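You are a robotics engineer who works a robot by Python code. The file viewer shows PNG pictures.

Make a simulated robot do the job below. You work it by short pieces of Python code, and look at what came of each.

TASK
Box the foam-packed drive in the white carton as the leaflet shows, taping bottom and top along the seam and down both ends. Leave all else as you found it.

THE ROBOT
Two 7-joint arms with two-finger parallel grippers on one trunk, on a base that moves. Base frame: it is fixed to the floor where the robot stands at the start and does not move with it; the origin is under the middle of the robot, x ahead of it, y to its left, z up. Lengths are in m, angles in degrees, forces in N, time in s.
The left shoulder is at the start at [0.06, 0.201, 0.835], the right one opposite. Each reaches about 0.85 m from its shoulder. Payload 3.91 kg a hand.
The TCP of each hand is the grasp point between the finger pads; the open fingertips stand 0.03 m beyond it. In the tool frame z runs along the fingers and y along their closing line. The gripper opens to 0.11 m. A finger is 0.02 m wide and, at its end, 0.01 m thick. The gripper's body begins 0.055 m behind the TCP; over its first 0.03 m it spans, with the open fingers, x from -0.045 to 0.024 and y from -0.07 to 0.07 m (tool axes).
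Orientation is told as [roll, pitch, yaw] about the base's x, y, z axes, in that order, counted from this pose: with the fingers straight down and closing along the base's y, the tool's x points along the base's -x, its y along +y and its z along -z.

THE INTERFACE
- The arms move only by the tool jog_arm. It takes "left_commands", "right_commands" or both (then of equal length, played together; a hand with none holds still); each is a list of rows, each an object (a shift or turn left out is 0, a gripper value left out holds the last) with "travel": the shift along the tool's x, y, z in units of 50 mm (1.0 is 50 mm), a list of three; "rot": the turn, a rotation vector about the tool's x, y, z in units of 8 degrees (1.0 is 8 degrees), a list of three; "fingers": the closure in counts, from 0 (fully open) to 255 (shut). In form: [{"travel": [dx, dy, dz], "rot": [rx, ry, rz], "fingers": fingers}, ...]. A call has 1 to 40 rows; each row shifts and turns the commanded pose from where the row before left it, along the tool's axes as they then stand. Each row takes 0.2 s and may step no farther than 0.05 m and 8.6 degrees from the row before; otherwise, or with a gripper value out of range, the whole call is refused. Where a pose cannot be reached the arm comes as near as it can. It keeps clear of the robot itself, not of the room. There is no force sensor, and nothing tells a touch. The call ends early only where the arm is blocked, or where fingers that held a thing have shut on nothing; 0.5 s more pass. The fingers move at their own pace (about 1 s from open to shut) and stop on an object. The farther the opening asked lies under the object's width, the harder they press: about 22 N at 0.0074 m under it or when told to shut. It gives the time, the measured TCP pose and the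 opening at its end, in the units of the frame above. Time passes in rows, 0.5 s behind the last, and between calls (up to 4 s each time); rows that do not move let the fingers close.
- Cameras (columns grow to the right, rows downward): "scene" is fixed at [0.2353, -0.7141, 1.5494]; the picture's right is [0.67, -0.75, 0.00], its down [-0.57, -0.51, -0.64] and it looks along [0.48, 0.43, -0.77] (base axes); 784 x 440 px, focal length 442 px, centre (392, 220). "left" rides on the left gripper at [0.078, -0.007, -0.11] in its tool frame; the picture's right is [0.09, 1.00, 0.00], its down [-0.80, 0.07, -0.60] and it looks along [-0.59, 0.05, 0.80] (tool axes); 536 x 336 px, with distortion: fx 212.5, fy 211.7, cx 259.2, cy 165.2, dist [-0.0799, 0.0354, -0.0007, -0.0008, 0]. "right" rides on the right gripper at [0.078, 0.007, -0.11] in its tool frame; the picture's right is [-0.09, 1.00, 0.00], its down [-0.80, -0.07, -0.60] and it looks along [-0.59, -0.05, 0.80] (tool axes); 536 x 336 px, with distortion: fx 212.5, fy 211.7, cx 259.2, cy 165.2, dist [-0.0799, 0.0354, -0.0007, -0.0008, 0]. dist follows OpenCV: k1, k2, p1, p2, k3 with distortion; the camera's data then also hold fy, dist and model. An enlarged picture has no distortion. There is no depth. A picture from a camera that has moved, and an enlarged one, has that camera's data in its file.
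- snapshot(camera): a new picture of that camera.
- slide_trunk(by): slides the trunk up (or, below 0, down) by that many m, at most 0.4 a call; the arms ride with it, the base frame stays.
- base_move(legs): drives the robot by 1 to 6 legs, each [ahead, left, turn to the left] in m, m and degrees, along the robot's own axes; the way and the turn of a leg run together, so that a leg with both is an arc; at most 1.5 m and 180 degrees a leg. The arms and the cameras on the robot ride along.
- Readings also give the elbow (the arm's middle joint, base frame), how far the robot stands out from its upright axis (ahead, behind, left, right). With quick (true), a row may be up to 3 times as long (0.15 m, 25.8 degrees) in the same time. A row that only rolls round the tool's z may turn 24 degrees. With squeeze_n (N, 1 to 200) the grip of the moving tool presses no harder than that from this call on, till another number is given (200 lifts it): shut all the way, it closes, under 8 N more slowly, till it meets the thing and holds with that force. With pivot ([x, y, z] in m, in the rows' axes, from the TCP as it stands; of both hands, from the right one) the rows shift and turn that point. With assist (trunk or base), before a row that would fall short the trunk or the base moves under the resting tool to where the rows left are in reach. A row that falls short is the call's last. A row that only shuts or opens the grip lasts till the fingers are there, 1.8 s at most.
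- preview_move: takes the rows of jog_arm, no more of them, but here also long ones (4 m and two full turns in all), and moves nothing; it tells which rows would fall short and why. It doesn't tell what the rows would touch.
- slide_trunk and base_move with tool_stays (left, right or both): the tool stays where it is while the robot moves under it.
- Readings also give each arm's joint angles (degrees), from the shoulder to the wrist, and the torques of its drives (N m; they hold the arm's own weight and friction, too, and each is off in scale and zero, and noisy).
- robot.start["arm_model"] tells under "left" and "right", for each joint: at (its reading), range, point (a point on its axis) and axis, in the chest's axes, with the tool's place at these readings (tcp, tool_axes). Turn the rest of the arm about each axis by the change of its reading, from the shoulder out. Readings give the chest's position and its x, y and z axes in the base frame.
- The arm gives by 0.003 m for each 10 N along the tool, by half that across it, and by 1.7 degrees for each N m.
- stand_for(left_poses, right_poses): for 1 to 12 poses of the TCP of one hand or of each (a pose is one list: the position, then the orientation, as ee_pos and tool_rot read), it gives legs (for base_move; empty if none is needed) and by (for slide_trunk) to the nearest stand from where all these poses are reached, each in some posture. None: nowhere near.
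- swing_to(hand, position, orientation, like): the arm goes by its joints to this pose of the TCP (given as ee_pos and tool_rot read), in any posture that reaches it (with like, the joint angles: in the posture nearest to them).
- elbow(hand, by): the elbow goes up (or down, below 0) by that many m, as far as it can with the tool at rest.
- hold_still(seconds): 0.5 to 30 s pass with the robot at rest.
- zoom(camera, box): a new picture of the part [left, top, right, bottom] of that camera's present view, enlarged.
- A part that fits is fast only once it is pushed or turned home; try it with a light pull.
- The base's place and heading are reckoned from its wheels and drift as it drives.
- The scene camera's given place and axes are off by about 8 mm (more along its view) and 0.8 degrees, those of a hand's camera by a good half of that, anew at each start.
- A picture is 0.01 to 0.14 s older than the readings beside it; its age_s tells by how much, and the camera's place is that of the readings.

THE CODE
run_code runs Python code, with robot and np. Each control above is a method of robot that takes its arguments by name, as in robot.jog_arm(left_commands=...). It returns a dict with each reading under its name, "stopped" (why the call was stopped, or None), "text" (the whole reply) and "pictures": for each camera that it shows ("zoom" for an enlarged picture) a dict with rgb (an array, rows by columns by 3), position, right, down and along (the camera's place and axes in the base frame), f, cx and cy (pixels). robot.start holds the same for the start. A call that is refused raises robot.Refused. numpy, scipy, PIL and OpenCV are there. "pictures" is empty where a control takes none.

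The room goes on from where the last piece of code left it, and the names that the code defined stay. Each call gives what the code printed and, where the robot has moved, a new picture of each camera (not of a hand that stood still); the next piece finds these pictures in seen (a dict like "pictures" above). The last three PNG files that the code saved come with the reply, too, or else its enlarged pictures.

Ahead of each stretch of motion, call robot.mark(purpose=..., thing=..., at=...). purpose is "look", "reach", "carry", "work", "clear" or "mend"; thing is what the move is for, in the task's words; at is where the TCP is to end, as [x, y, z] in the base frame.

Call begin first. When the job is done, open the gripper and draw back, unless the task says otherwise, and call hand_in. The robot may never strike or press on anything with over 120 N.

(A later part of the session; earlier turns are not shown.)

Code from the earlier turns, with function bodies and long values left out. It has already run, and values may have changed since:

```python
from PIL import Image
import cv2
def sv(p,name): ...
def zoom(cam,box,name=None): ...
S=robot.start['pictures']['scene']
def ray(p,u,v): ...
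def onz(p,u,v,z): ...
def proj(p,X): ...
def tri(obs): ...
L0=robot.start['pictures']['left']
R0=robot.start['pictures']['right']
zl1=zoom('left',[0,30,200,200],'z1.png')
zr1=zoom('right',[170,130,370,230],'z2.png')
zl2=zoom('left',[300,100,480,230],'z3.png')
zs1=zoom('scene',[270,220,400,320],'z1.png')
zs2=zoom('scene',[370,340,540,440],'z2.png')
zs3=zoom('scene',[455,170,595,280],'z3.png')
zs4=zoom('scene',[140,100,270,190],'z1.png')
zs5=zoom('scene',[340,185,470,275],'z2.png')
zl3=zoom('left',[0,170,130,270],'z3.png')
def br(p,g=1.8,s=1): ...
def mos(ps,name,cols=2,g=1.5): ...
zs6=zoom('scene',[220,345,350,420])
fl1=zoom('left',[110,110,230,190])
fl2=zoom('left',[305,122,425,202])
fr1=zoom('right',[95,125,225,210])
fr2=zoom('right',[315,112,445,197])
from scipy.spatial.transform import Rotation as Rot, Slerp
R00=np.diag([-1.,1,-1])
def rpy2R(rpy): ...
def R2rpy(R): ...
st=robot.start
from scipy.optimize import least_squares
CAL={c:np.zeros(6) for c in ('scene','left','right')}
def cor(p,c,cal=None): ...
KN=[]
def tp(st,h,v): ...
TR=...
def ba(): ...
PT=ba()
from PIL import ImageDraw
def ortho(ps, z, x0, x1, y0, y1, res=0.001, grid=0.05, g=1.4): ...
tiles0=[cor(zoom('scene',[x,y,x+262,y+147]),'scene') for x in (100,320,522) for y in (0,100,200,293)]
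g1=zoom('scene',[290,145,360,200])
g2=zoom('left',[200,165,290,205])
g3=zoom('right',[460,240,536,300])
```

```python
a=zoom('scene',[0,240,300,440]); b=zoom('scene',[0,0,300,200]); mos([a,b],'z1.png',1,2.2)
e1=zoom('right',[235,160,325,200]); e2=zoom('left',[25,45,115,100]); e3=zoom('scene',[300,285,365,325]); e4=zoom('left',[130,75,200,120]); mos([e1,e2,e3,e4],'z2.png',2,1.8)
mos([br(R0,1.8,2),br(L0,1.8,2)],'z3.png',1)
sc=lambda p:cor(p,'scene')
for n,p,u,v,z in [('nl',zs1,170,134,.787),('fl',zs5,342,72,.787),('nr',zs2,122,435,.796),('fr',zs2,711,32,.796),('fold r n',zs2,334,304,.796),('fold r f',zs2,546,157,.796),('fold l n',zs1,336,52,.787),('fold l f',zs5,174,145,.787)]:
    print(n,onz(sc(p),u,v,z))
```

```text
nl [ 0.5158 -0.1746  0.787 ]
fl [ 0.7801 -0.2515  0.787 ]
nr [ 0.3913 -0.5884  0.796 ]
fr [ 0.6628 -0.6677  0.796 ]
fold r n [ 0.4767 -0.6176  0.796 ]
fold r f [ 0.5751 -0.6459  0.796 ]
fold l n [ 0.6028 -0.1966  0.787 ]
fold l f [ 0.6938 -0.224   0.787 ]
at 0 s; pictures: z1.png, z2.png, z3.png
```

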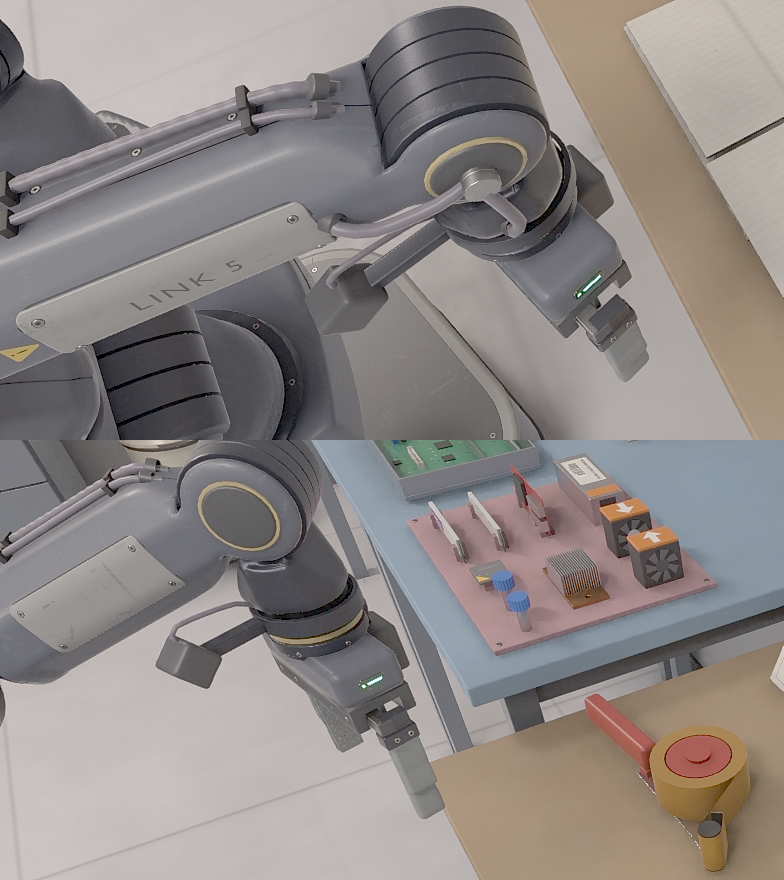

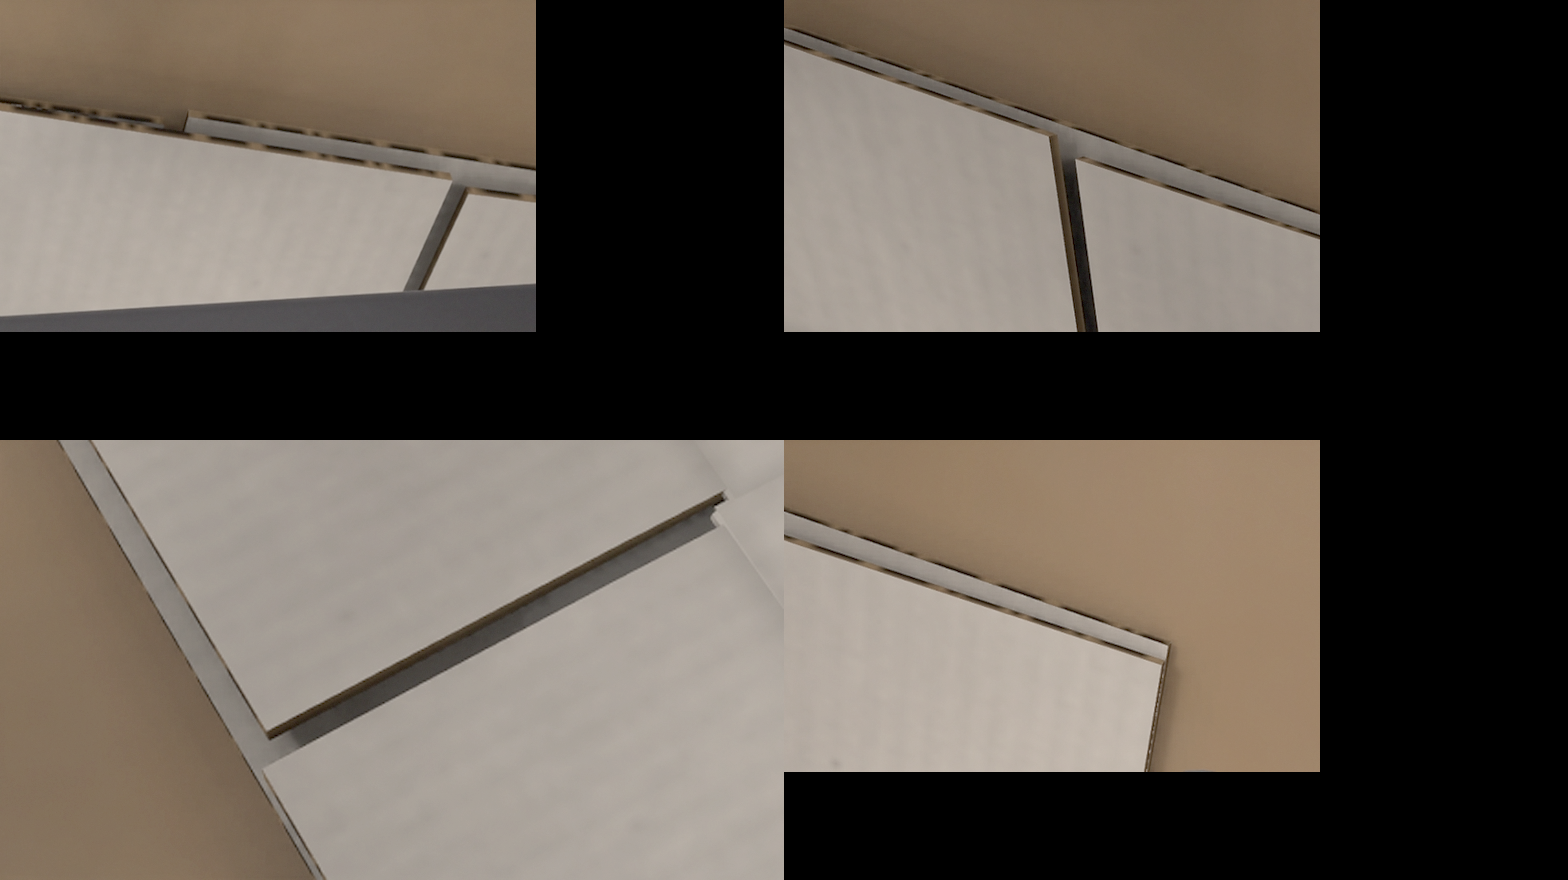

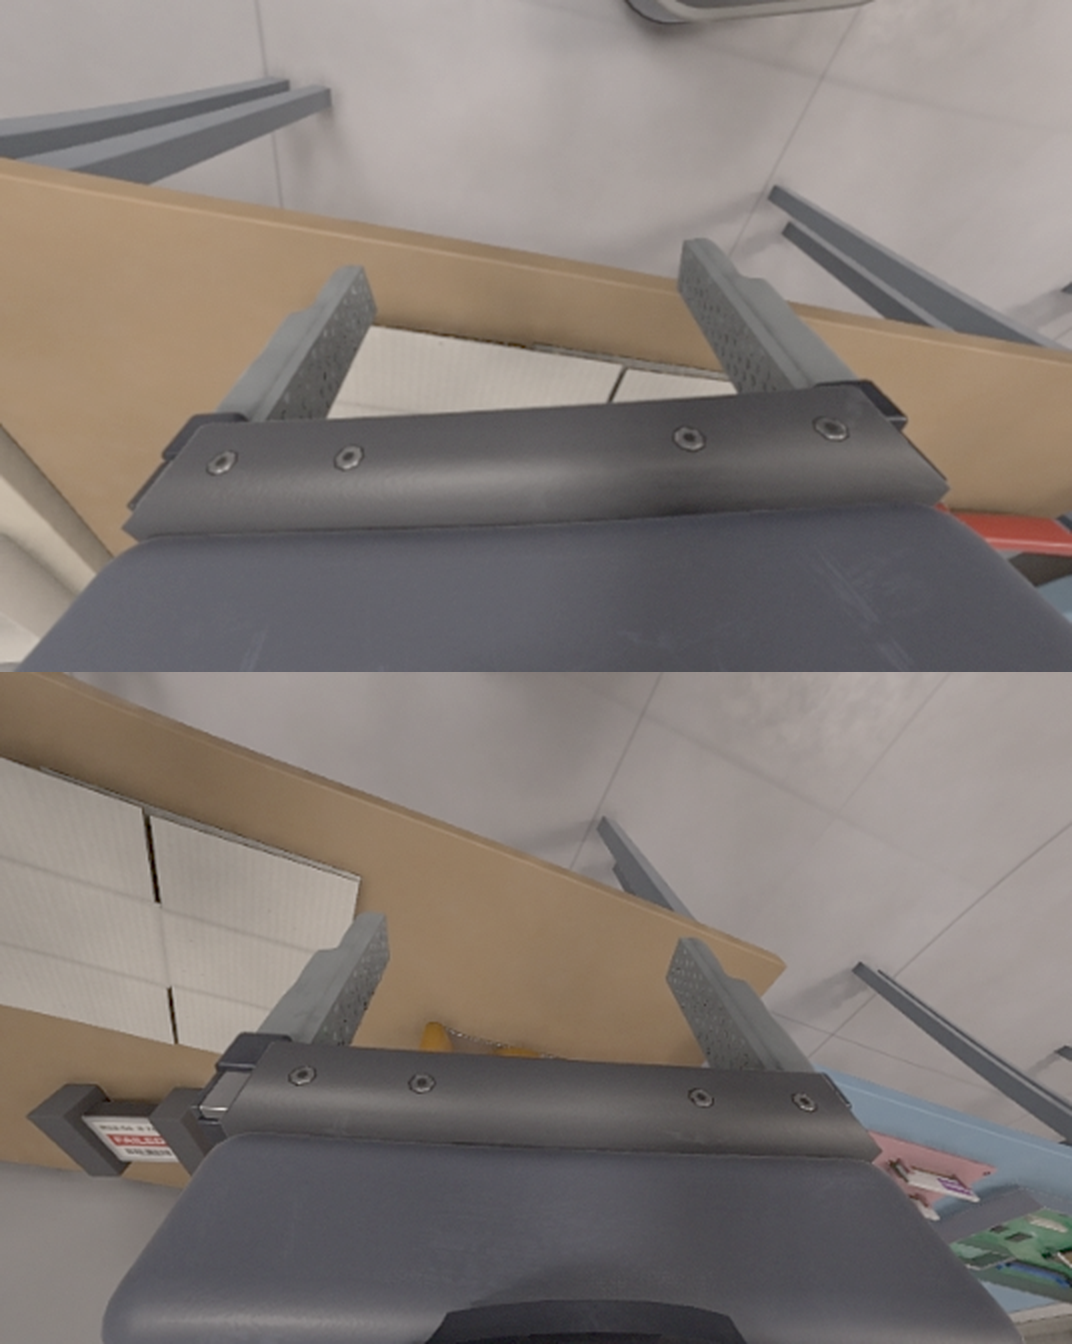

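```python
YAW=-16.25
def Rz(a): return Rot.from_euler('z',a,degrees=True).as_matrix()
def Rx(a): return Rot.from_euler('x',a,degrees=True).as_matrix()
def Ry(a): return Rot.from_euler('y',a,degrees=True).as_matrix()
RT=Rz(YAW)   # table frame (u,v,z) -> base
def T(p,c=None):
    q=cor(p,c) if c else dict(p)
    for k in ('position','right','down','along'): q[k]=RT.T@np.array(q[k])
    return q
for n,p,c,u,v,z in [('leg r',R0,'right',163,52,0),('leg l',R0,'right',386,98,0),('leg l',L0,'left',301,76,0),('corner',zl2,'left',272,120,.78),('edge',zs6,'scene',668,438,.78),('edge',zs4,'scene',428,438,.78),
  ('nl',zs1,'scene',170,134,.787),('fl',zs5,'scene',342,72,.787),('nr',zs2,'scene',122,435,.796),('fr',zs2,'scene',711,32,.796),('fold r n',zs2,'scene',334,304,.796),('fold r f',zs2,'scene',546,157,.796),('fold l n',zs1,'scene',336,52,.787),('fold l f',zs5,'scene',174,145,.787)]:
    print(n,onz(T(p,c),u,v,z))
for n in PT: print(n,RT.T@PT[n])
print('blue corner',tri([(T(zs4,'scene'),432,68),(T(L0,'left'),396,195)]))
AM=robot.start['arm_model']
def fk(h,q,full=False):
    m=AM[h];R=np.eye(3);t=np.zeros(3);pts=[];axs=[]
    for i in range(7):
        a=R@np.array(m['axis'][i]);c=R@np.array(m['point'][i])+t;a/=np.linalg.norm(a)
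        pts.append(c);axs.append(a)
        D=cv2.Rodrigues(a*np.radians(q[i]-m['at'][i]))[0];R=D@R;t=D@(t-c)+c
    p=R@np.array(m['tcp'])+t;Rt=R@np.array(m['tool_axes']).T
    return (p,Rt,np.array(pts),np.array(axs)) if full else (p,Rt)
def rv(R): return Rot.from_matrix(R).as_rotvec()
def ik(h,p,R,q0,it=60,cen=.02):
    rg=np.array(AM[h]['range']);q=np.array(q0,float);mid=rg.mean(1);hw=(rg[:,1]-rg[:,0])/2
    for k in range(it):
        pp,RR,pts,axs=fk(h,q,True);e=np.r_[p-pp,.3*rv(R@RR.T)]
        J=np.vstack([np.cross(axs,pp-pts).T,.3*axs.T]);x=(q-mid)/hw;Wi=np.diag(np.clip(1.02-x**8,.02,1))
        Jp=Wi@J.T@np.linalg.inv(J@Wi@J.T+1e-4*np.eye(6))
        dq=Jp@e+((np.eye(7)-Jp@J)@(-cen*x**7) if k<it-8 else 0)
        dq*=min(1,.3/(np.abs(dq).max()+1e-9));q=np.clip(q+np.degrees(dq),rg[:,0],rg[:,1])
    pp,RR,pts,axs=fk(h,q,True)
    return q,np.linalg.norm(np.r_[p-pp,.3*rv(R@RR.T)]),pts[3]
def ax(z,x):
    z=np.array(z,float);z/=np.linalg.norm(z);x=np.array(x,float);x=x-z*(x@z);x/=np.linalg.norm(x)
    return np.stack([x,np.cross(z,x),z],1)
def interp(poses,ds=.04,da=8.):
    out=[]
    for (p0,Ra),(p1,Rb) in zip(poses[:-1],poses[1:]):
        p0=np.array(p0,float);p1=np.array(p1,float);w=rv(Ra.T@Rb)
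        n=int(max(1,np.ceil(np.linalg.norm(p1-p0)/ds),np.ceil(np.degrees(np.linalg.norm(w))/da)))
        out+=[(p0+(p1-p0)*k/n,Ra@Rot.from_rotvec(w*k/n).as_matrix()) for k in range(1,n+1)]
    return out
def sim(h,poses,chest,q0,show=True):
    chest=np.array(chest);q=np.array(q0);p,R=fk(h,q);cur=(p+chest,R);worst=0
    for P in poses:
        em=0
        for p,R in interp([cur,P],.05,12): q,e,el=ik(h,p-chest,R,q,20);em=max(em,e)
        cur=P;worst=max(worst,em)
        if show: print(h,np.round(P[0],3),q.round(0),'err %.3f max %.3f'%(e,em),'elbow',(el+chest).round(2))
    return q if show else (q,worst)
qL=st['left_joint angles'];qR=st['right_joint angles']
FW=ax([1,0,0],[0,1,0]) # forward, camera to the left
for chest in ([0,-.2,1.05],[.03,-.15,1.12]):
  print(chest)
  sim('left',[([.52,-.18,.8],Ry(20)@FW),([.53,-.15,.9],Rx(-40)@Ry(20)@FW),([.55,-.05,1.0],Ry(60)@Rx(-90)@FW),([.62,-.05,1.06],R00),([.62,0,1.06],Rz(25)@R00)],chest,qL)
  sim('right',[([.52,-.34,.84],Rx(-40)@Ry(20)@FW),([.55,-.31,1.0],Ry(60)@Rx(-90)@FW),([.62,-.31,1.06],R00),([.62,-.36,1.06],Rz(25)@R00)],chest,qR)
```

```text
leg r [ 0.5585 -0.725   0.    ]
leg l [0.5498 0.3801 0.    ]
leg l [0.5425 0.3619 0.    ]
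corner [0.4764 0.4122 0.78  ]
edge [ 0.4732 -0.3743  0.78  ]
edge [0.4721 0.2377 0.78  ]
nl [ 0.5441 -0.0233  0.787 ]
fl [ 0.8193 -0.0231  0.787 ]
nr [ 0.5403 -0.4554  0.796 ]
fr [ 0.8232 -0.4556  0.796 ]
fold r n [ 0.6305 -0.4595  0.796 ]
fold r f [ 0.7329 -0.4592  0.796 ]
fold l n [ 0.6338 -0.0201  0.787 ]
fold l f [ 0.7288 -0.0209  0.787 ]
c_nl [ 0.5438 -0.023   0.7863]
slot1 [ 0.5446 -0.1969  0.795 ]
slot2 [ 0.5407 -0.2026  0.795 ]
k1 [ 0.6329 -0.1973  0.7956]
k2 [ 0.7286 -0.1976  0.7965]
slot3 [ 0.8171 -0.1977  0.7986]
slot4 [ 0.8212 -0.2044  0.7971]
low [ 0.5407 -0.2765  0.7857]
d1 [ 0.969  -0.3103  0.8284]
d2 [ 1.0631 -0.2787  0.8286]
d3 [ 0.9677 -0.3565  0.7862]
d4 [ 1.095  -0.3133  0.8422]
blue corner (array([0.5604, 0.4671, 0.8224]), [0.002963208331129826, 0.0029632083311296594])
[0, -0.2, 1.05]
left [ 0.52 -0.18  0.8 ] [ -48.   83.  -26.  111. -143.   62.   98.] err 0.000 max 0.000 elbow [ 0.28 -0.22  1.18]
left [ 0.53 -0.15  0.9 ] [ -54.   73.  -44.  123. -164.   65.  156.] err 0.037 max 0.037 elbow [ 0.25 -0.21  1.23]
left [ 0.55 -0.05  1.  ] [-18.  28.  -6. 101. -43.  31.  42.] err 0.000 max 0.000 elbow [0.21 0.06 1.35]
left [ 0.62 -0.05  1.06] [-11.  51.   4.  44. -23.  90.  15.] err 0.000 max 0.000 elbow [0.32 0.03 1.27]
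left [0.62 0.   1.06] [ -8.  49.  -1.  45. -19.  89.  33.] err 0.000 max 0.000 elbow [0.31 0.04 1.27]
right [ 0.52 -0.34  0.84] [  23.   77.   34.  120. -164.   97.  172.] err 0.060 max 0.060 elbow [ 0.36 -0.55  1.08]
right [ 0.55 -0.31  1.  ] [ 11.  37.  40. 100. -73.  51.  64.] err 0.000 max 0.000 elbow [ 0.26 -0.53  1.29]
right [ 0.62 -0.31  1.06] [ -3.  58.  40.  42. -51.  97.  27.] err 0.000 max 0.000 elbow [ 0.34 -0.45  1.22]
right [ 0.62 -0.36  1.06] [  3.  55.  41.  44. -51.  97.  -2.] err 0.000 max 0.000 elbow [ 0.33 -0.48  1.23]
[0.03, -0.15, 1.12]
left [ 0.52 -0.18  0.8 ] [ -59.   99.  -26.  100. -129.   58.  102.] err 0.000 max 0.000 elbow [ 0.26 -0.23  1.17]
left [ 0.53 -0.15  0.9 ] [ -49.   81.  -28.  118. -158.   72.  145.] err 0.000 max 0.000 elbow [ 0.31 -0.17  1.26]
left [ 0.55 -0.05  1.  ] [ -65.   61.  -68.  109. -110.  -27.  139.] err 0.000 max 0.000 elbow [ 0.22 -0.14  1.36]
left [ 0.62 -0.05  1.06] [ -45.   76.  -85.   61. -124.  -87.  164.] err 0.000 max 0.000 elbow [ 0.32 -0.14  1.28]
left [0.62 0.   1.06] [ -36.   94. -123.   64.  -90. -108.  172.] err 0.020 max 0.020 elbow [ 0.36 -0.14  1.17]
right [ 0.52 -0.34  0.84] [ 23.  81.  15. 118.  -0. -99.  14.] err 0.000 max 0.000 elbow [ 0.4  -0.49  1.13]
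right [ 0.55 -0.31  1.  ] [ -15.   32.   -8.  112.  115.  -20. -117.] err 0.000 max 0.000 elbow [ 0.26 -0.4   1.41]
right [ 0.62 -0.31  1.06] [   3.   49.   24.   64.  142.  -79. -155.] err 0.000 max 0.000 elbow [ 0.34 -0.44  1.33]
right [ 0.62 -0.36  1.06] [  27.   68.   81.   64.   97. -104. -171.] err 0.000 max 0.000 elbow [ 0.37 -0.53  1.19]
at 0 s; pictures: none, as the robot has not moved
```

```python
def pit(a): return Ry(a-90)@R00   # hand pitched a degrees below horizontal, pointing ahead, closing along v
def trace(h,poses,chest,q0):
    chest=np.array(chest);q=np.array(q0);p,R=fk(h,q);Q=[];E=[]
    for p,R in interp([(p+chest,R)]+poses,.04,8): q,e,el=ik(h,p-chest,R,q,10,0);Q.append(q);E.append(e)
    return np.array(Q),np.array(E)
for g in (20,35):
  PL=[([.68,-.01,.81],Rz(-90)@R00),([.68,.02,.81],Rx(-45)@Rz(-90)@R00),([.5,-.02,.92],pit(g)),([.555,-.02,.88],pit(g)),([.58,-.02,1.08],pit(g+45)),([.64,-.02,1.05],pit(g+90))]
  PR=[([.68,-.45,.81],Rx(20)@R00),([.68,-.25,.98],Rx(20)@R00),([.5,-.28,.92],pit(g)),([.555,-.28,.88],pit(g)),([.58,-.28,1.08],pit(g+45)),([.64,-.28,1.05],pit(g+90))]
  for cu in (.03,.12):
    for cz in (.835,.95,1.1):
        o=''
        for h,P,q in (('left',PL,qL),('right',PR,qR)):
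            Q,E=trace(h,P,[cu,-.17,cz],q); o+=' | %s e%.3f j4 %d j5 %d j6 %d..%d j7 %d step %d'%(h,E.max(),Q[:,3].max(),np.abs(Q[:,4]).max(),Q[:,5].min(),Q[:,5].max(),np.abs(Q[:,6]).max(),np.abs(np.diff(Q,axis=0)).max())
        print(g,cu,cz,o)
r=robot.preview_move(left_commands=[{'travel':[0,0,1.0],'rot':[0,-8,0]}]);print(r)
```

```text
20 0.03 0.835  | left e0.156 j4 130 j5 164 j6 -115..109 j7 172 step 45 | right e0.148 j4 128 j5 133 j6 25..115 j7 136 step 38
20 0.03 0.95  | left e0.094 j4 139 j5 164 j6 -115..107 j7 172 step 31 | right e0.095 j4 136 j5 53 j6 -43..115 j7 73 step 31
20 0.03 1.1  | left e0.001 j4 134 j5 136 j6 -115..106 j7 165 step 37 | right e0.000 j4 132 j5 22 j6 -66..114 j7 27 step 23
20 0.12 0.835  | left e0.158 j4 142 j5 164 j6 -115..109 j7 168 step 46 | right e0.149 j4 140 j5 123 j6 38..115 j7 128 step 31
20 0.12 0.95  | left e0.021 j4 152 j5 164 j6 -115..106 j7 163 step 42 | right e0.015 j4 151 j5 149 j6 19..115 j7 168 step 48
20 0.12 1.1  | left e0.000 j4 148 j5 116 j6 -115..105 j7 136 step 21 | right e0.000 j4 145 j5 34 j6 -77..93 j7 34 step 19
35 0.03 0.835  | left e0.218 j4 121 j5 91 j6 11..115 j7 90 step 43 | right e0.215 j4 119 j5 89 j6 26..115 j7 92 step 32
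35 0.03 0.95  | left e0.167 j4 132 j5 164 j6 -115..107 j7 171 step 35 | right e0.150 j4 130 j5 148 j6 -115..94 j7 172 step 41
35 0.03 1.1  | left e0.080 j4 133 j5 164 j6 -115..106 j7 171 step 40 | right e0.090 j4 131 j5 17 j6 -43..115 j7 33 step 18
35 0.12 0.835  | left e0.334 j4 133 j5 32 j6 3..115 j7 94 step 21 | right e0.214 j4 131 j5 90 j6 38..115 j7 96 step 35
35 0.12 0.95  | left e0.136 j4 147 j5 164 j6 -115..106 j7 164 step 43 | right e0.132 j4 144 j5 134 j6 24..115 j7 147 step 42
35 0.12 1.1  | left e0.000 j4 149 j5 151 j6 -115..105 j7 155 step 28 | right e0.000 j4 146 j5 17 j6 -53..111 j7 36 step 19
{'stopped': None, 'text': 'every row is in reach', 'every row is in reach': '', 'pictures': {}}
at 0 s; pictures: scene
```

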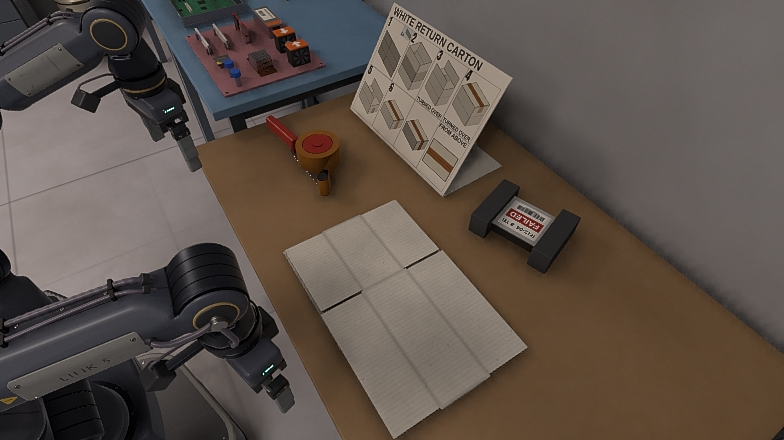

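```python
ST=dict(robot.start); OFF=np.zeros(3)  # OFF: odometry error (du,dv,dyaw) in table frame
def B2T(p): return Rz(OFF[2])@RT.T@np.array(p)+[OFF[0],OFF[1],0]
def T2B(p): return RT@Rz(-OFF[2])@(np.array(p,float)-[OFF[0],OFF[1],0])
def pose(h,s=None):
    s=s or ST; return B2T(s[h+'_ee_pos']),Rz(OFF[2])@RT.T@rpy2R(s[h+'_tool_rot'])
def upd(r,show=True):
    for k in r:
        if k!='pictures': ST[k]=r[k]
    if r.get('stopped'): print('STOPPED:',r['stopped'])
    if show:
        for h in ('left','right'):
            p,R=pose(h); print(h,p,'z',R[:,2].round(3),'x',R[:,0].round(3),'w',ST[h+'_gripper_width'],'q',np.round(ST[h+'_joint angles']),'tq',ST[h+'_joint torques'])
        print('t',ST['t'],'chest',B2T(ST['chest position']))
    return r
def mark(purpose,thing,at): robot.mark(purpose=purpose,thing=thing,at=[round(float(x),3) for x in T2B(at)])
def leg_to(u,v,hd=0):
    x,y,h=ST['robot x, y, heading']; d=Rz(-h)@(T2B([u,v,0])-[x,y,0]); w=np.radians(YAW+hd-OFF[2]-h)
    V=np.array([[np.sin(w)/w,-(1-np.cos(w))/w],[(1-np.cos(w))/w,np.sin(w)/w]]) if abs(w)>1e-6 else np.eye(2)
    a=np.linalg.solve(V,d[:2]); return [float(a[0]),float(a[1]),float(np.degrees(w))]
mark('reach','white carton',[.535,-.2,1.047])
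r=upd(robot.slide_trunk(by=.27,tool_stays='both')); print(r['text'][:300])
r=upd(robot.base_move(legs=[leg_to(.09,-.17)])); print(r['text'])
```

```text
left [0.4363 0.0961 1.0468] z [-0.002 -0.    -1.   ] x [-0.961 -0.278  0.002] w 0.1099 q [-37.  41.  -3.  87. -16.  64.  43.] tq [-4.35, -13.23, 1.12, -7.05, 0.1, 0.08, -0.21]
right [ 0.407  -0.3156  0.9511] z [-0.002  0.001 -1.   ] x [-0.961 -0.278  0.002] w 0.1098 q [ 25.  12. -14. 120. -21.  38. -22.] tq [-2.61, -9.07, 1.06, -3.7, 0.03, 0.16, 0.01]
t 4.7 chest [ 0.0035 -0.0008  1.1053]
t: 4.7
left_ee_pos: [0.4458, -0.0298, 1.0468]
left_tool_rot: [0.0, 0.1, -0.1]
left_gripper_width: 0.1099
left_joint angles: [-36.9, 41.4, -3.0, 87.2, -16.1, 64.1, 43.1]
left_joint torques: [-4.35, -13.23, 1.12, -7.05, 0.1, 0.08, -0.21]
left_elbow: [0.2395, 0.1609, 1.3898]
right_ee_pos: [0.3024, -0.4
left [ 0.53   -0.2013  1.0478] z [-0.002  0.003 -1.   ] x [-1.     0.003  0.002] w 0.1099 q [-37.  41.  -3.  87. -16.  64.  43.] tq [-4.55, -12.88, 1.11, -6.8, 0.09, 0.0, -0.23]
right [ 0.3866 -0.587   0.9514] z [-0.002  0.003 -1.   ] x [-1.     0.003  0.002] w 0.1098 q [ 25.  12. -14. 120. -21.  38. -22.] tq [-2.65, -9.06, 1.06, -3.72, -0.02, 0.09, 0.03]
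t 6.6 chest [ 0.0878 -0.1709  1.1043]
t: 6.6
left_ee_pos: [0.4525, -0.3416, 1.0478]
left_tool_rot: [0.2, 0.1, -16.4]
left_gripper_width: 0.1099
left_joint angles: [-36.9, 41.3, -3.0, 87.1, -16.1, 64.2, 43.1]
left_joint torques: [-4.55, -12.88, 1.11, -6.8, 0.09, 0.0, -0.23]
left_elbow: [0.3085, -0.0971, 1.3892]
right_ee_pos: [0.2069, -0.6717, 0.9514]
right_tool_rot: [0.2, 0.1, -16.4]
right_gripper_width: 0.1098
right_joint angles: [25.1, 12.1, -13.5, 119.9, -21.3, 37.7, -22.3]
right_joint torques: [-2.65, -9.06, 1.06, -3.72, -0.02, 0.09, 0.03]
right_elbow: [0.0564, -0.5499, 1.4037]
trunk travel left (down, up): [-0.549, 0.041]
robot x, y, heading: [0.0367, -0.1832, -16.6]
stands out: [0.499, 0.287, 0.297, 0.486]
chest position: [0.0365, -0.1886, 1.1043]
chest axes: [[0.9594, -0.2819, -0.0017], [0.2819, 0.9594, 0.0014], [0.0012, -0.0018, 1.0]]
at 7 s; pictures: scene, right, left
```

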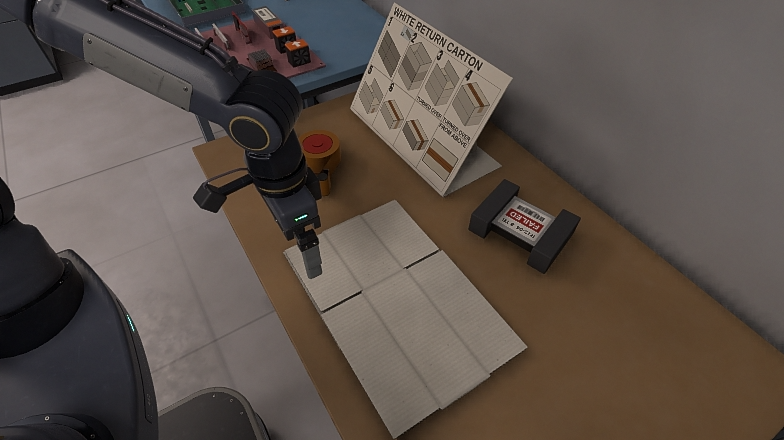

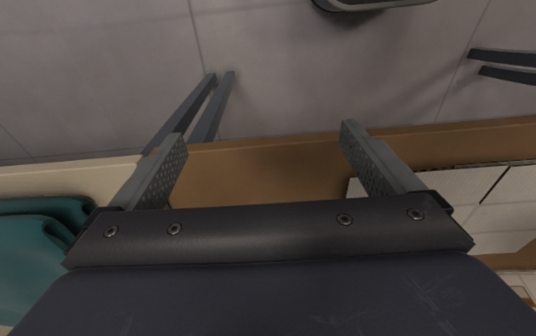

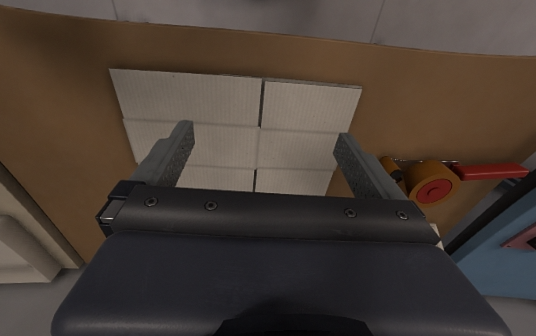

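```python
st1=dict(ST)
a1=zoom('left',[95,55,195,135]);a2=zoom('left',[215,65,315,135]);a3=zoom('left',[300,70,400,140]);a4=zoom('left',[375,140,475,215]);a5=zoom('left',[440,140,536,205]);a6=zoom('right',[440,150,536,215])
mos([a1,a2,a3,a4,a5,a6],'z1.png',2,1.5)
a7=zoom('scene',[260,215,390,288]); a8=zoom('right',[320,160,400,210]); a9=zoom('scene',[170,115,300,188]); mos([a7,a9,a8],'z2.png',1)
gs=zoom('scene',[250,105,370,205])
for x in (-.01,0,.01): print(proj(cor(a7,'scene'),tp(ST,'left',[x,-.061,.03])))
```

```text
[373.7722 341.2414]
[334.9604 360.251 ]
[295.7038 379.4785]
at 7 s; pictures: z1.png, z2.png
```

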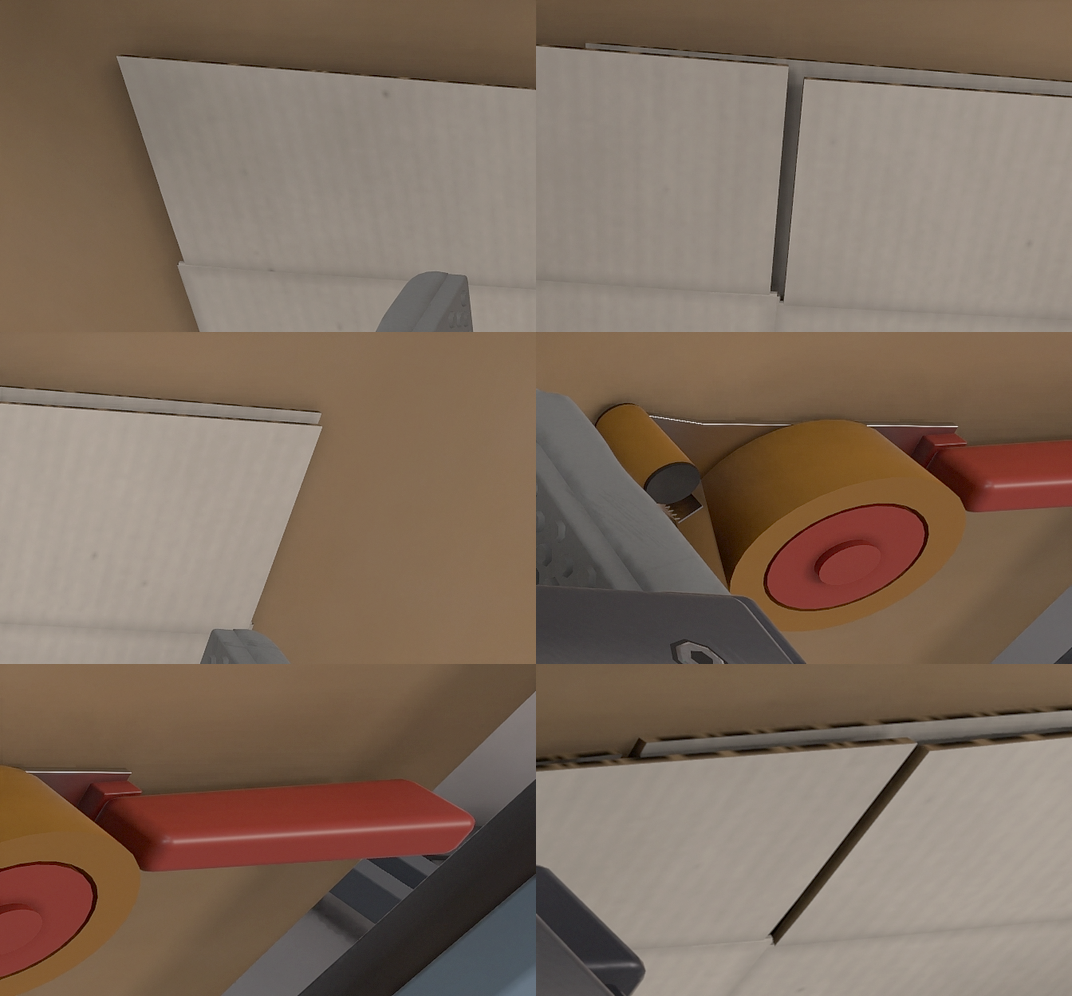

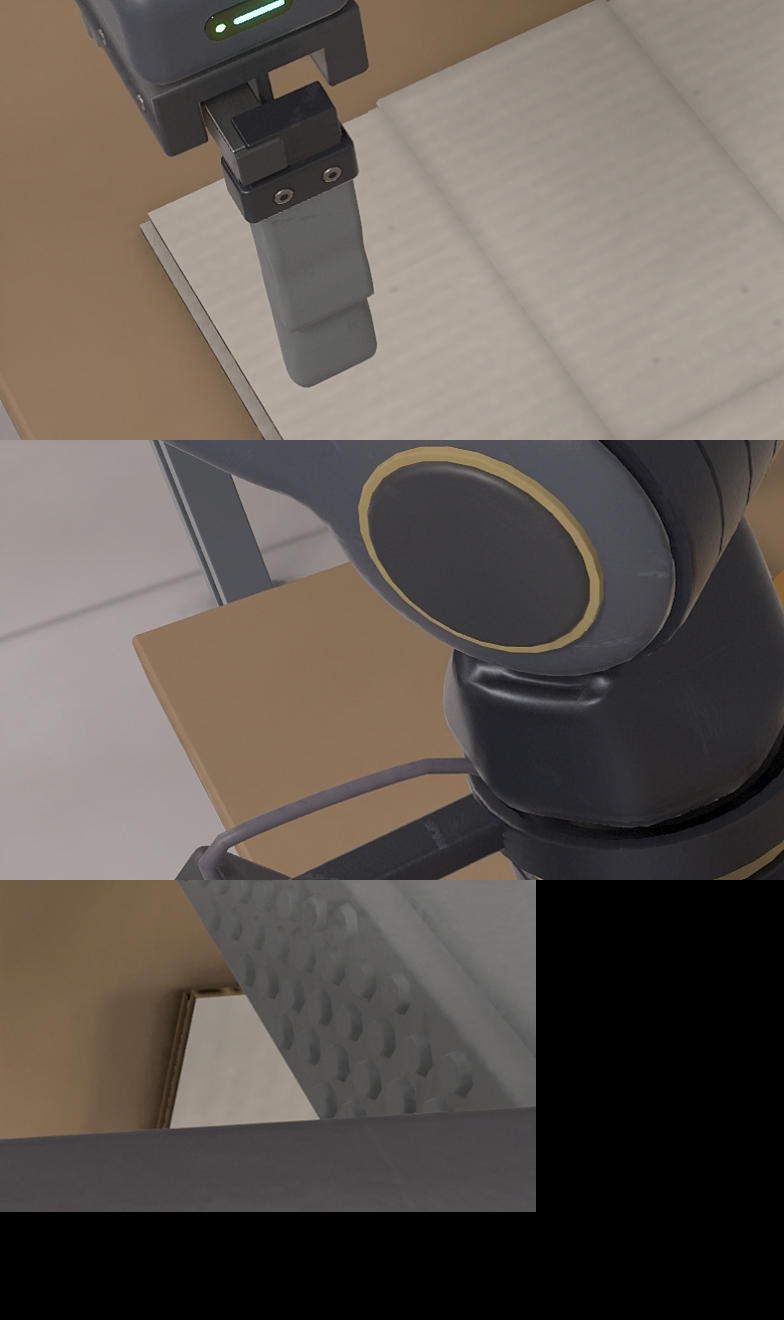

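```python
CMD={h:pose(h) for h in ('left','right')}; GR={'left':.11,'right':.11}
def cnt(w): return float(np.clip(255*(1-w/.11),0,255))
def at(pt,R,tool): return np.array(pt,float)-R@np.array(tool,float),R
def mkrows(h,seq):
    p,R=CMD[h];rows=[];g=GR[h]
    for s in seq:
        row={'travel':(R.T@(np.array(s[0])-p)/.05).tolist(),'rot':(np.degrees(rv(R.T@s[1]))/8).tolist()}
        if len(s)>2 and s[2] is not None and s[2]!=g: row['fingers']=cnt(s[2]);g=s[2]
        rows.append(row);p,R=np.array(s[0],float),s[1]
    return rows,g
def dense(K,ds=.035,da=7.5,smooth=0,start=None):
    # K: {hand:[keyframes]} with equal counts; returns {hand:[(p,R,g)]}
    out={h:[] for h in K};cur={h:(start or CMD)[h] for h in K};N=len(next(iter(K.values())))
    for i in range(N):
        d=ds[i] if isinstance(ds,(list,tuple)) else ds;n=1
        ks={h:(K[h][i] or cur[h]) for h in K}
        for h in K:
            n=max(n,int(np.ceil(np.linalg.norm(np.array(ks[h][0])-cur[h][0])/d-1e-6)),int(np.ceil(np.degrees(np.linalg.norm(rv(cur[h][1].T@ks[h][1])))/da-1e-6)))
        for h in K:
            p0,Ra=cur[h][:2];p1=np.array(ks[h][0],float);w=rv(Ra.T@ks[h][1]);g=ks[h][2] if len(ks[h])>2 else None
            out[h]+=[(p0+(p1-p0)*k/n,Ra@Rot.from_rotvec(w*k/n).as_matrix(),g) for k in range(1,n+1)];cur[h]=(p1,ks[h][1])
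    for _ in range(smooth):
        for h in K:
            s=[(start or CMD)[h]]+out[h];o=[]
            for a,b,c in zip(s[:-2],s[1:-1],s[2:]):
                o.append(((a[0]+2*b[0]+c[0])/4,b[1]@Rot.from_rotvec((rv(b[1].T@a[1])+rv(b[1].T@c[1]))/4).as_matrix(),b[2]))
            out[h]=o+[s[-1]]
    return out
def prev(D):
    n=len(next(iter(D.values())));k=int(np.ceil(n/40));idx=list(range(n-1,-1,-k))[::-1]
    r=robot.preview_move(**{h+'_commands':mkrows(h,[D[h][i] for i in idx])[0] for h in D});return r['text'],n,k
def go(L=None,R=None,ds=.035,da=7.5,smooth=0,pre=False,show=True,check=True,**kw):
    D=dense({h:k for h,k in (('left',L),('right',R)) if k},ds,da,smooth)
    if pre or check:
        t,n,k=prev(D)
        if pre: print(n,'rows /',k,':',t);return D
        if 'every row is in reach' not in t: raise RuntimeError('%d rows/%d: '%(n,k)+t)
    n=len(next(iter(D.values())))
    for i in range(0,n,40):
        RW={h:mkrows(h,D[h][i:i+40]) for h in D}
        r=robot.jog_arm(**{h+'_commands':RW[h][0] for h in D},**kw)
        for h in D: CMD[h]=D[h][i:i+40][-1][:2];GR[h]=RW[h][1]
        upd(r,show and (i+40>=n or bool(r['stopped'])))
        if r['stopped']:
            print(r['text'][:400])
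            for h in D: CMD[h]=pose(h)
            raise RuntimeError('stopped')
    for h in D:
        p,Rm=pose(h);print(h,'err mm',((p-CMD[h][0])*1e3).round(1),'deg',np.degrees(rv(Rm@CMD[h][1].T)).round(2))
    return r
RL=Rz(-90)@R00; RR=Rx(15)@R00
pl=([.681,.0,.87],RL,.05); pr=at([.681,-.472,.845],RR,[0,-.04,.03])+(.08,)
mark('reach','white carton',pr[0])
r=go(L=[pl],R=[pr]);print(r['text'][:200],r['pictures'].keys())
```

```text
left [0.68   0.0011 0.8692] z [-0.003 -0.002 -1.   ] x [-0.004  1.    -0.002] w 0.0506 q [  4.  61.  12.  70. -37.  56. -66.] tq [-6.53, -17.2, 2.82, -5.99, 0.11, 0.01, -0.19]
right [ 0.6815 -0.4403  0.8855] z [ 0.004  0.255 -0.967] x [-1.     0.003 -0.003] w 0.0802 q [ 13.  56.  -0.  66.  -6.  57. -10.] tq [-6.31, -16.94, 1.87, -4.79, 0.27, 0.16, -0.03]
t 10.0 chest [ 0.0885 -0.1693  1.105 ]
left err mm [-1.   1.1 -0.8] deg [-0.1   0.2   0.25]
right err mm [0.5 0.9 1.2] deg [-0.2  -0.2  -0.15]
t: 10.0
left_ee_pos: [0.6532, -0.1892, 0.8692]
left_tool_rot: [-0.2, -0.1, -106.0]
left_gripper_width: 0.0506
left_joint angles: [4.4, 61.2, 11.5, 69.7, -37.0, 56.2, -65.6]
left_joint torques: [-6.53, dict_keys([])
at 10 s; pictures: scene, right, left
```

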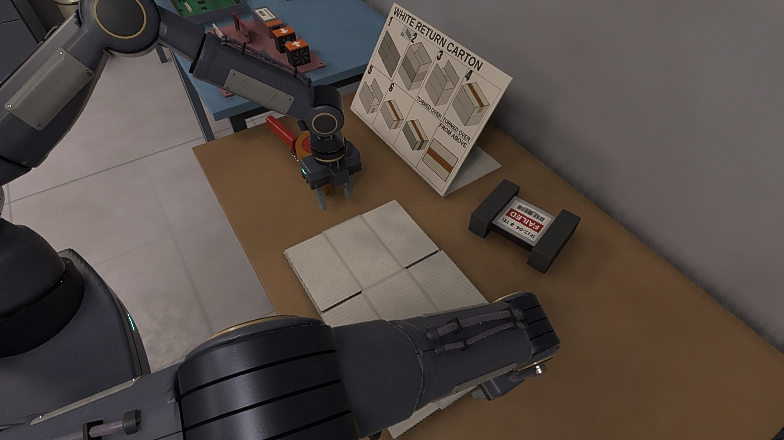

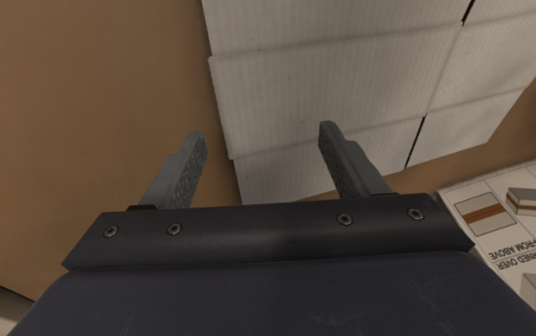

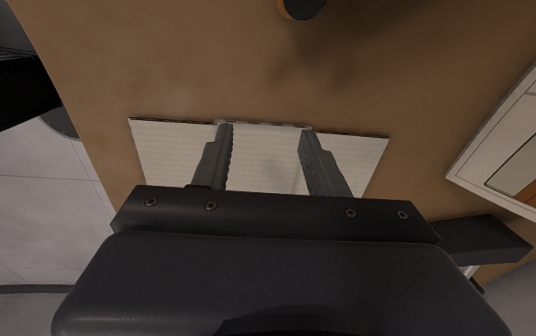

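```python
st2=dict(ST)
b1=zoom('left',[115,95,205,151]);b2=zoom('left',[205,95,325,170]);b3=zoom('left',[370,120,470,190]);b4=zoom('right',[170,30,260,86]);b5=zoom('right',[170,115,260,171]);b6=zoom('right',[395,100,505,175])
mos([b1,b2,b3,b4,b5,b6],'z1.png',2,1.5)
b7=zoom('scene',[270,155,400,228]);b8=zoom('right',[420,0,510,56]);b9=zoom('left',[260,0,350,56]);mos([b7,b8,b9],'z2.png',1)
```

```text
at 10 s; pictures: z1.png, z2.png
```

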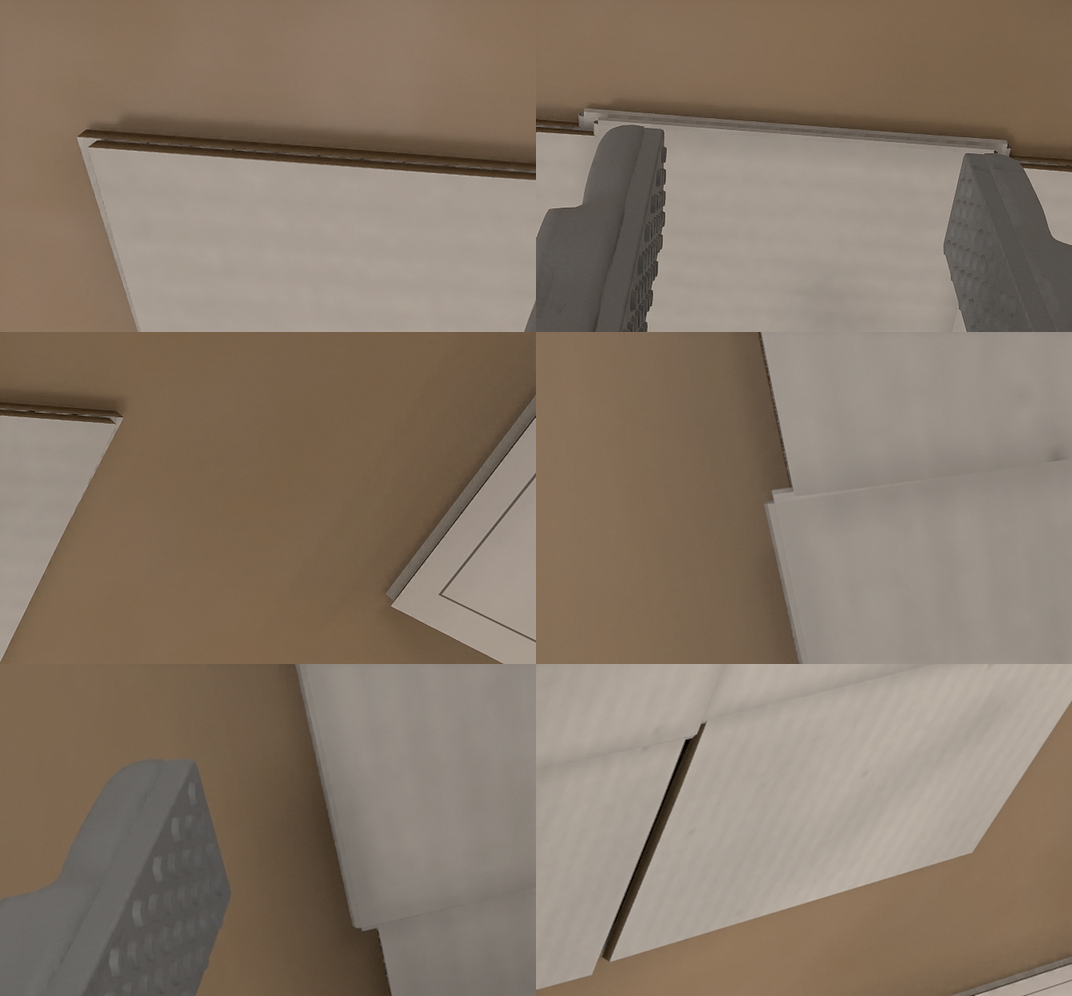

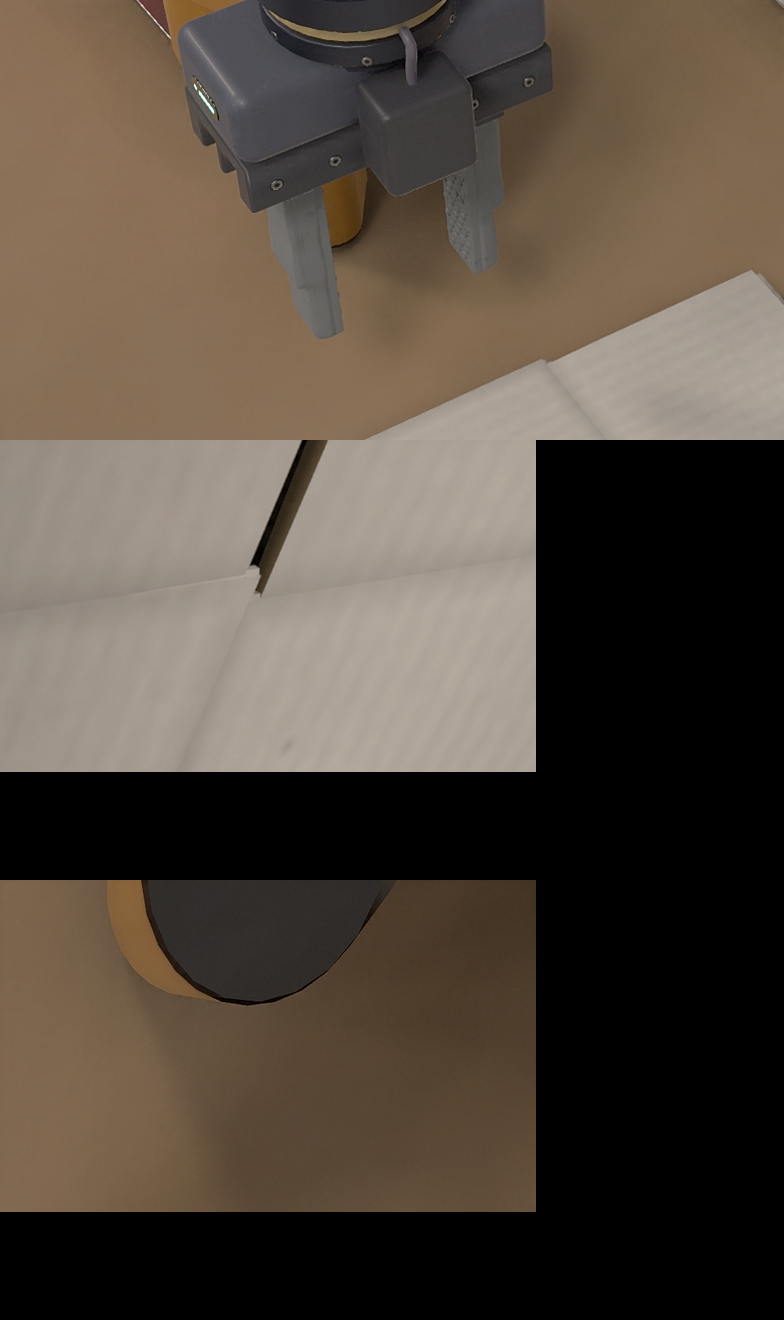

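```python
for p in (fl1,fl2,fr1,fr2,zl1,zl2,zl3,zr1,L0,R0,g2,g3): p['ep']=0
KN=[k[:6]+(0,) for k in KN[:12]]
KN+=[('scene',a7,342,372,tp(st1,'left',[0,-.061,.03]),.001,1),
 ('scene',b7,343,332,tp(st2,'left',[-.01,-.0253,.03]),.0007,1),('scene',b7,476,273,tp(st2,'left',[-.01,.0253,.03]),.0007,1),
 ('left',b2,127,130,tp(st2,'left',[.01,-.0253,.03]),.0007,1),('left',b2,428,155,tp(st2,'left',[.01,.0253,.03]),.0007,1),('left',b2,407,247,tp(st2,'left',[-.01,.0253,.03]),.0007,1),
 ('right',b5,194,97,tp(st2,'right',[.01,-.0401,.03]),.0007,1),('right',b5,231,226,tp(st2,'right',[-.01,-.0401,.03]),.0007,1)]
TR['c_nl']+=[('left',a3,321,95),('left',b1,90,147)]
TR['slot1']+=[('left',a2,268,80),('right',a6,394,87)]
TR['slot2']+=[('left',a2,252,67),('right',a6,381,78)]
TR['k1']+=[('left',a2,248,301),('right',a6,238,280),('right',b8,262,157)]
TR['k2']+=[('right',b6,171,59)]
TR['slot3']+=[('right',b6,74,297)]
TR['low']+=[('left',a2,50,45),('right',a6,110,78)]
TR['c_fl']=[('scene',zs5,342,72),('left',b3,114,92),('right',b6,437,188)]
TR['c_nr']=[('scene',zs2,122,435),('left',a1,117,56),('right',a8,196,118)]
TR['low_nl']=[('scene',zs1,164,143),('left',a3,320,81),('left',b1,78,137)]
TR['low_fl']=[('scene',zs5,349,74),('left',b3,122,85)]
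TR['kr_n']=[('scene',zs2,327,296),('left',a1,185,262),('right',b4,257,156)]
TR['kr_f']=[('scene',zs2,542,150),('right',b5,381,265)]
TR['leaf']=[('scene',zs5,575,56),('left',b3,391,273)]
TR['tcorner']=[('scene',a9,137,196),('left',zl2,271,121)]
TR['roller_top']=[('scene',gs,446.5,315.5),('left',a4,138,152)]
TR['hub']=[('scene',gs,424,163),('left',a4,315,234)]
TR['plate']=[('scene',gs,304,206),('left',a4,421,96),('left',a5,130,110)]
TR['blade_root']=[('scene',gs,449,284),('left',a4,165,176)]
EP={0:np.zeros(3),1:np.zeros(3)}; CUR=1
def mv(e,X): return Rz(np.degrees(e[2]))@X+[e[0],e[1],0]
def cor2(p,c,cal,ep):
    q=cor(p,c,cal)
    if c!='scene':
        e=ep[p.get('ep',1)];q['position']=mv(e,q['position']);Rm=Rz(np.degrees(e[2]))
        for k in ('right','down','along'): q[k]=Rm@q[k]
    return q
def ba():
    names=list(TR); X0=[tri([(cor2(p,c,CAL,EP),u,v) for c,p,u,v in TR[n]])[0] for n in names]
    sg={'scene':np.array([.006,.006,.012,.011,.011,.011]),'left':np.array([.0035,.0035,.007,.007,.007,.007])};sg['right']=sg['left']
    def res(x):
        cal={c:x[6*i:6*i+6] for i,c in enumerate(CAL)}; r=[];ep={0:x[18:21],1:np.zeros(3)}
        for c in cal: r+=list(cal[c]/sg[c])
        r+=list(ep[0]/[.005,.005,.01])
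        for c,p,u,v,X,s,e in KN:
            q=cor2(p,c,cal,ep);X=mv(ep[e],X); z=(X-q['position'])@q['along']; r+=list((proj(q,X)-[u,v])*z/p['f']/s)
        for k,n in enumerate(names):
            X=x[21+3*k:24+3*k]
            for c,p,u,v in TR[n]:
                q=cor2(p,c,cal,ep); z=(X-q['position'])@q['along']; r+=list((proj(q,X)-[u,v])*z/p['f']/(.0006 if c=='scene' else .0004+.002*z))
        return np.array(r)
    s=least_squares(res,np.concatenate([CAL[c] for c in CAL]+[EP[0]]+X0),loss='soft_l1',f_scale=2)
    for i,c in enumerate(CAL): CAL[c]=s.x[6*i:6*i+6]; print(c,CAL[c][:3],np.degrees(CAL[c][3:]))
    EP[0]=s.x[18:21];print(EP);print('res',np.round(s.fun[21:],1))
    return {n:s.x[21+3*k:24+3*k] for k,n in enumerate(names)}
PT=ba()
for n in PT: print(n,RT.T@PT[n])
```

```text
scene [ 0.0015 -0.0128  0.0189] [-0.0632  0.4391 -0.4782]
left [-0.0059  0.0009 -0.0035] [ 0.157   0.218  -0.0706]
right [-0.0013  0.0002  0.0093] [ 0.2855  0.2176 -0.0268]
{0: array([-0.0012, -0.0022,  0.0096]), 1: array([0., 0., 0.])}
res [ 0.8  0.3  0.7  1.4 -0.3  0.7 -0.7  2.1 -0.7 -0.5 -0.3  0.8 -0.6  0.1 -1.1  1.4 -1.  -0.8  0.4  0.3  0.9 -0.  -0.1 -1.4 -2.4 -0.3  0.9 -1.4 -2.1  0.5 -0.
 -1.7 -1.6 -2.1 -2.  -0.6  1.  -1.8  1.2  0.4  0.2  0.3 -1.2  1.2  0.8 -1.  -0.  -0.5  0.8  0.  -0.1 -0.8  0.9 -0.   0.5 -0.6 -0.1  0.6 -0.2  0.5 -0.3  0.8
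  0.3 -0.5  0.7 -0.2 -0.2  0.9  1.  -0.   0.4  0.4  0.1  0.4 -0.1  0.1 -0.  -2.1  0.2 -0.   0.   0.1  0.  -0.4  0.6 -0.2  0.  -0.7  0.5 -0.6 -0.1  0.3  0.1
  0.8  0.3 -0.5 -0.1  0.   0.1 -0.5 -0.1  1.2 -0.   0.2  0.1  0.4 -0.   0.1  0.   0.1  0.  -0.  -0.  -0.  -0.   0.2  0.1  0.5 -0.3 -0.3  0.6  0.7 -0.6 -1.3
  0.4  0.2  0.4 -0.8  0.5  0.5  0.4 -0.   0.7 -0.6  0.1  0.2 -0.3  0.4  0.6  0.2 -0.3  0.2 -0.2  0.   0.2  0.4 -0.  -0.2 -0.3 -0.1 -0.1  0.2  0.3  0.1 -0.1
  0.3  0.1  0.7  0.   0.   0.   0.  -0.  -0.  -0.1 -0.  -0.6 -0.7 -0.8 -0.2 -0.7 -0.1  0.   0.1  0.1  0.1]
c_nl [ 0.5435 -0.0202  0.7853]
slot1 [ 0.5456 -0.1934  0.7927]
slot2 [ 0.5421 -0.1993  0.7925]
k1 [ 0.6355 -0.1926  0.7916]
k2 [ 0.7313 -0.1916  0.792 ]
slot3 [ 0.8206 -0.1907  0.7926]
slot4 [ 0.8252 -0.1969  0.7918]
low [ 0.5432 -0.2735  0.7823]
d1 [ 0.9763 -0.3015  0.8212]
d2 [ 1.0715 -0.2685  0.8205]
d3 [ 0.9756 -0.3481  0.7782]
d4 [ 1.1047 -0.3029  0.8339]
c_fl [ 0.8188 -0.0178  0.786 ]
c_nr [ 0.5443 -0.453   0.7921]
low_nl [ 0.5396 -0.0208  0.7818]
low_fl [ 0.823  -0.0175  0.7814]
kr_n [ 0.6341 -0.4524  0.7924]
kr_f [ 0.7392 -0.4513  0.79  ]
leaf [ 0.9214 -0.0654  0.7833]
tcorner [0.4718 0.4257 0.7711]
roller_top [0.6918 0.0911 0.8335]
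hub [0.7334 0.2036 0.836 ]
plate [0.6781 0.2629 0.7858]
blade_root [0.7016 0.107  0.838 ]
at 10 s; pictures: none, as the robot has not moved
```

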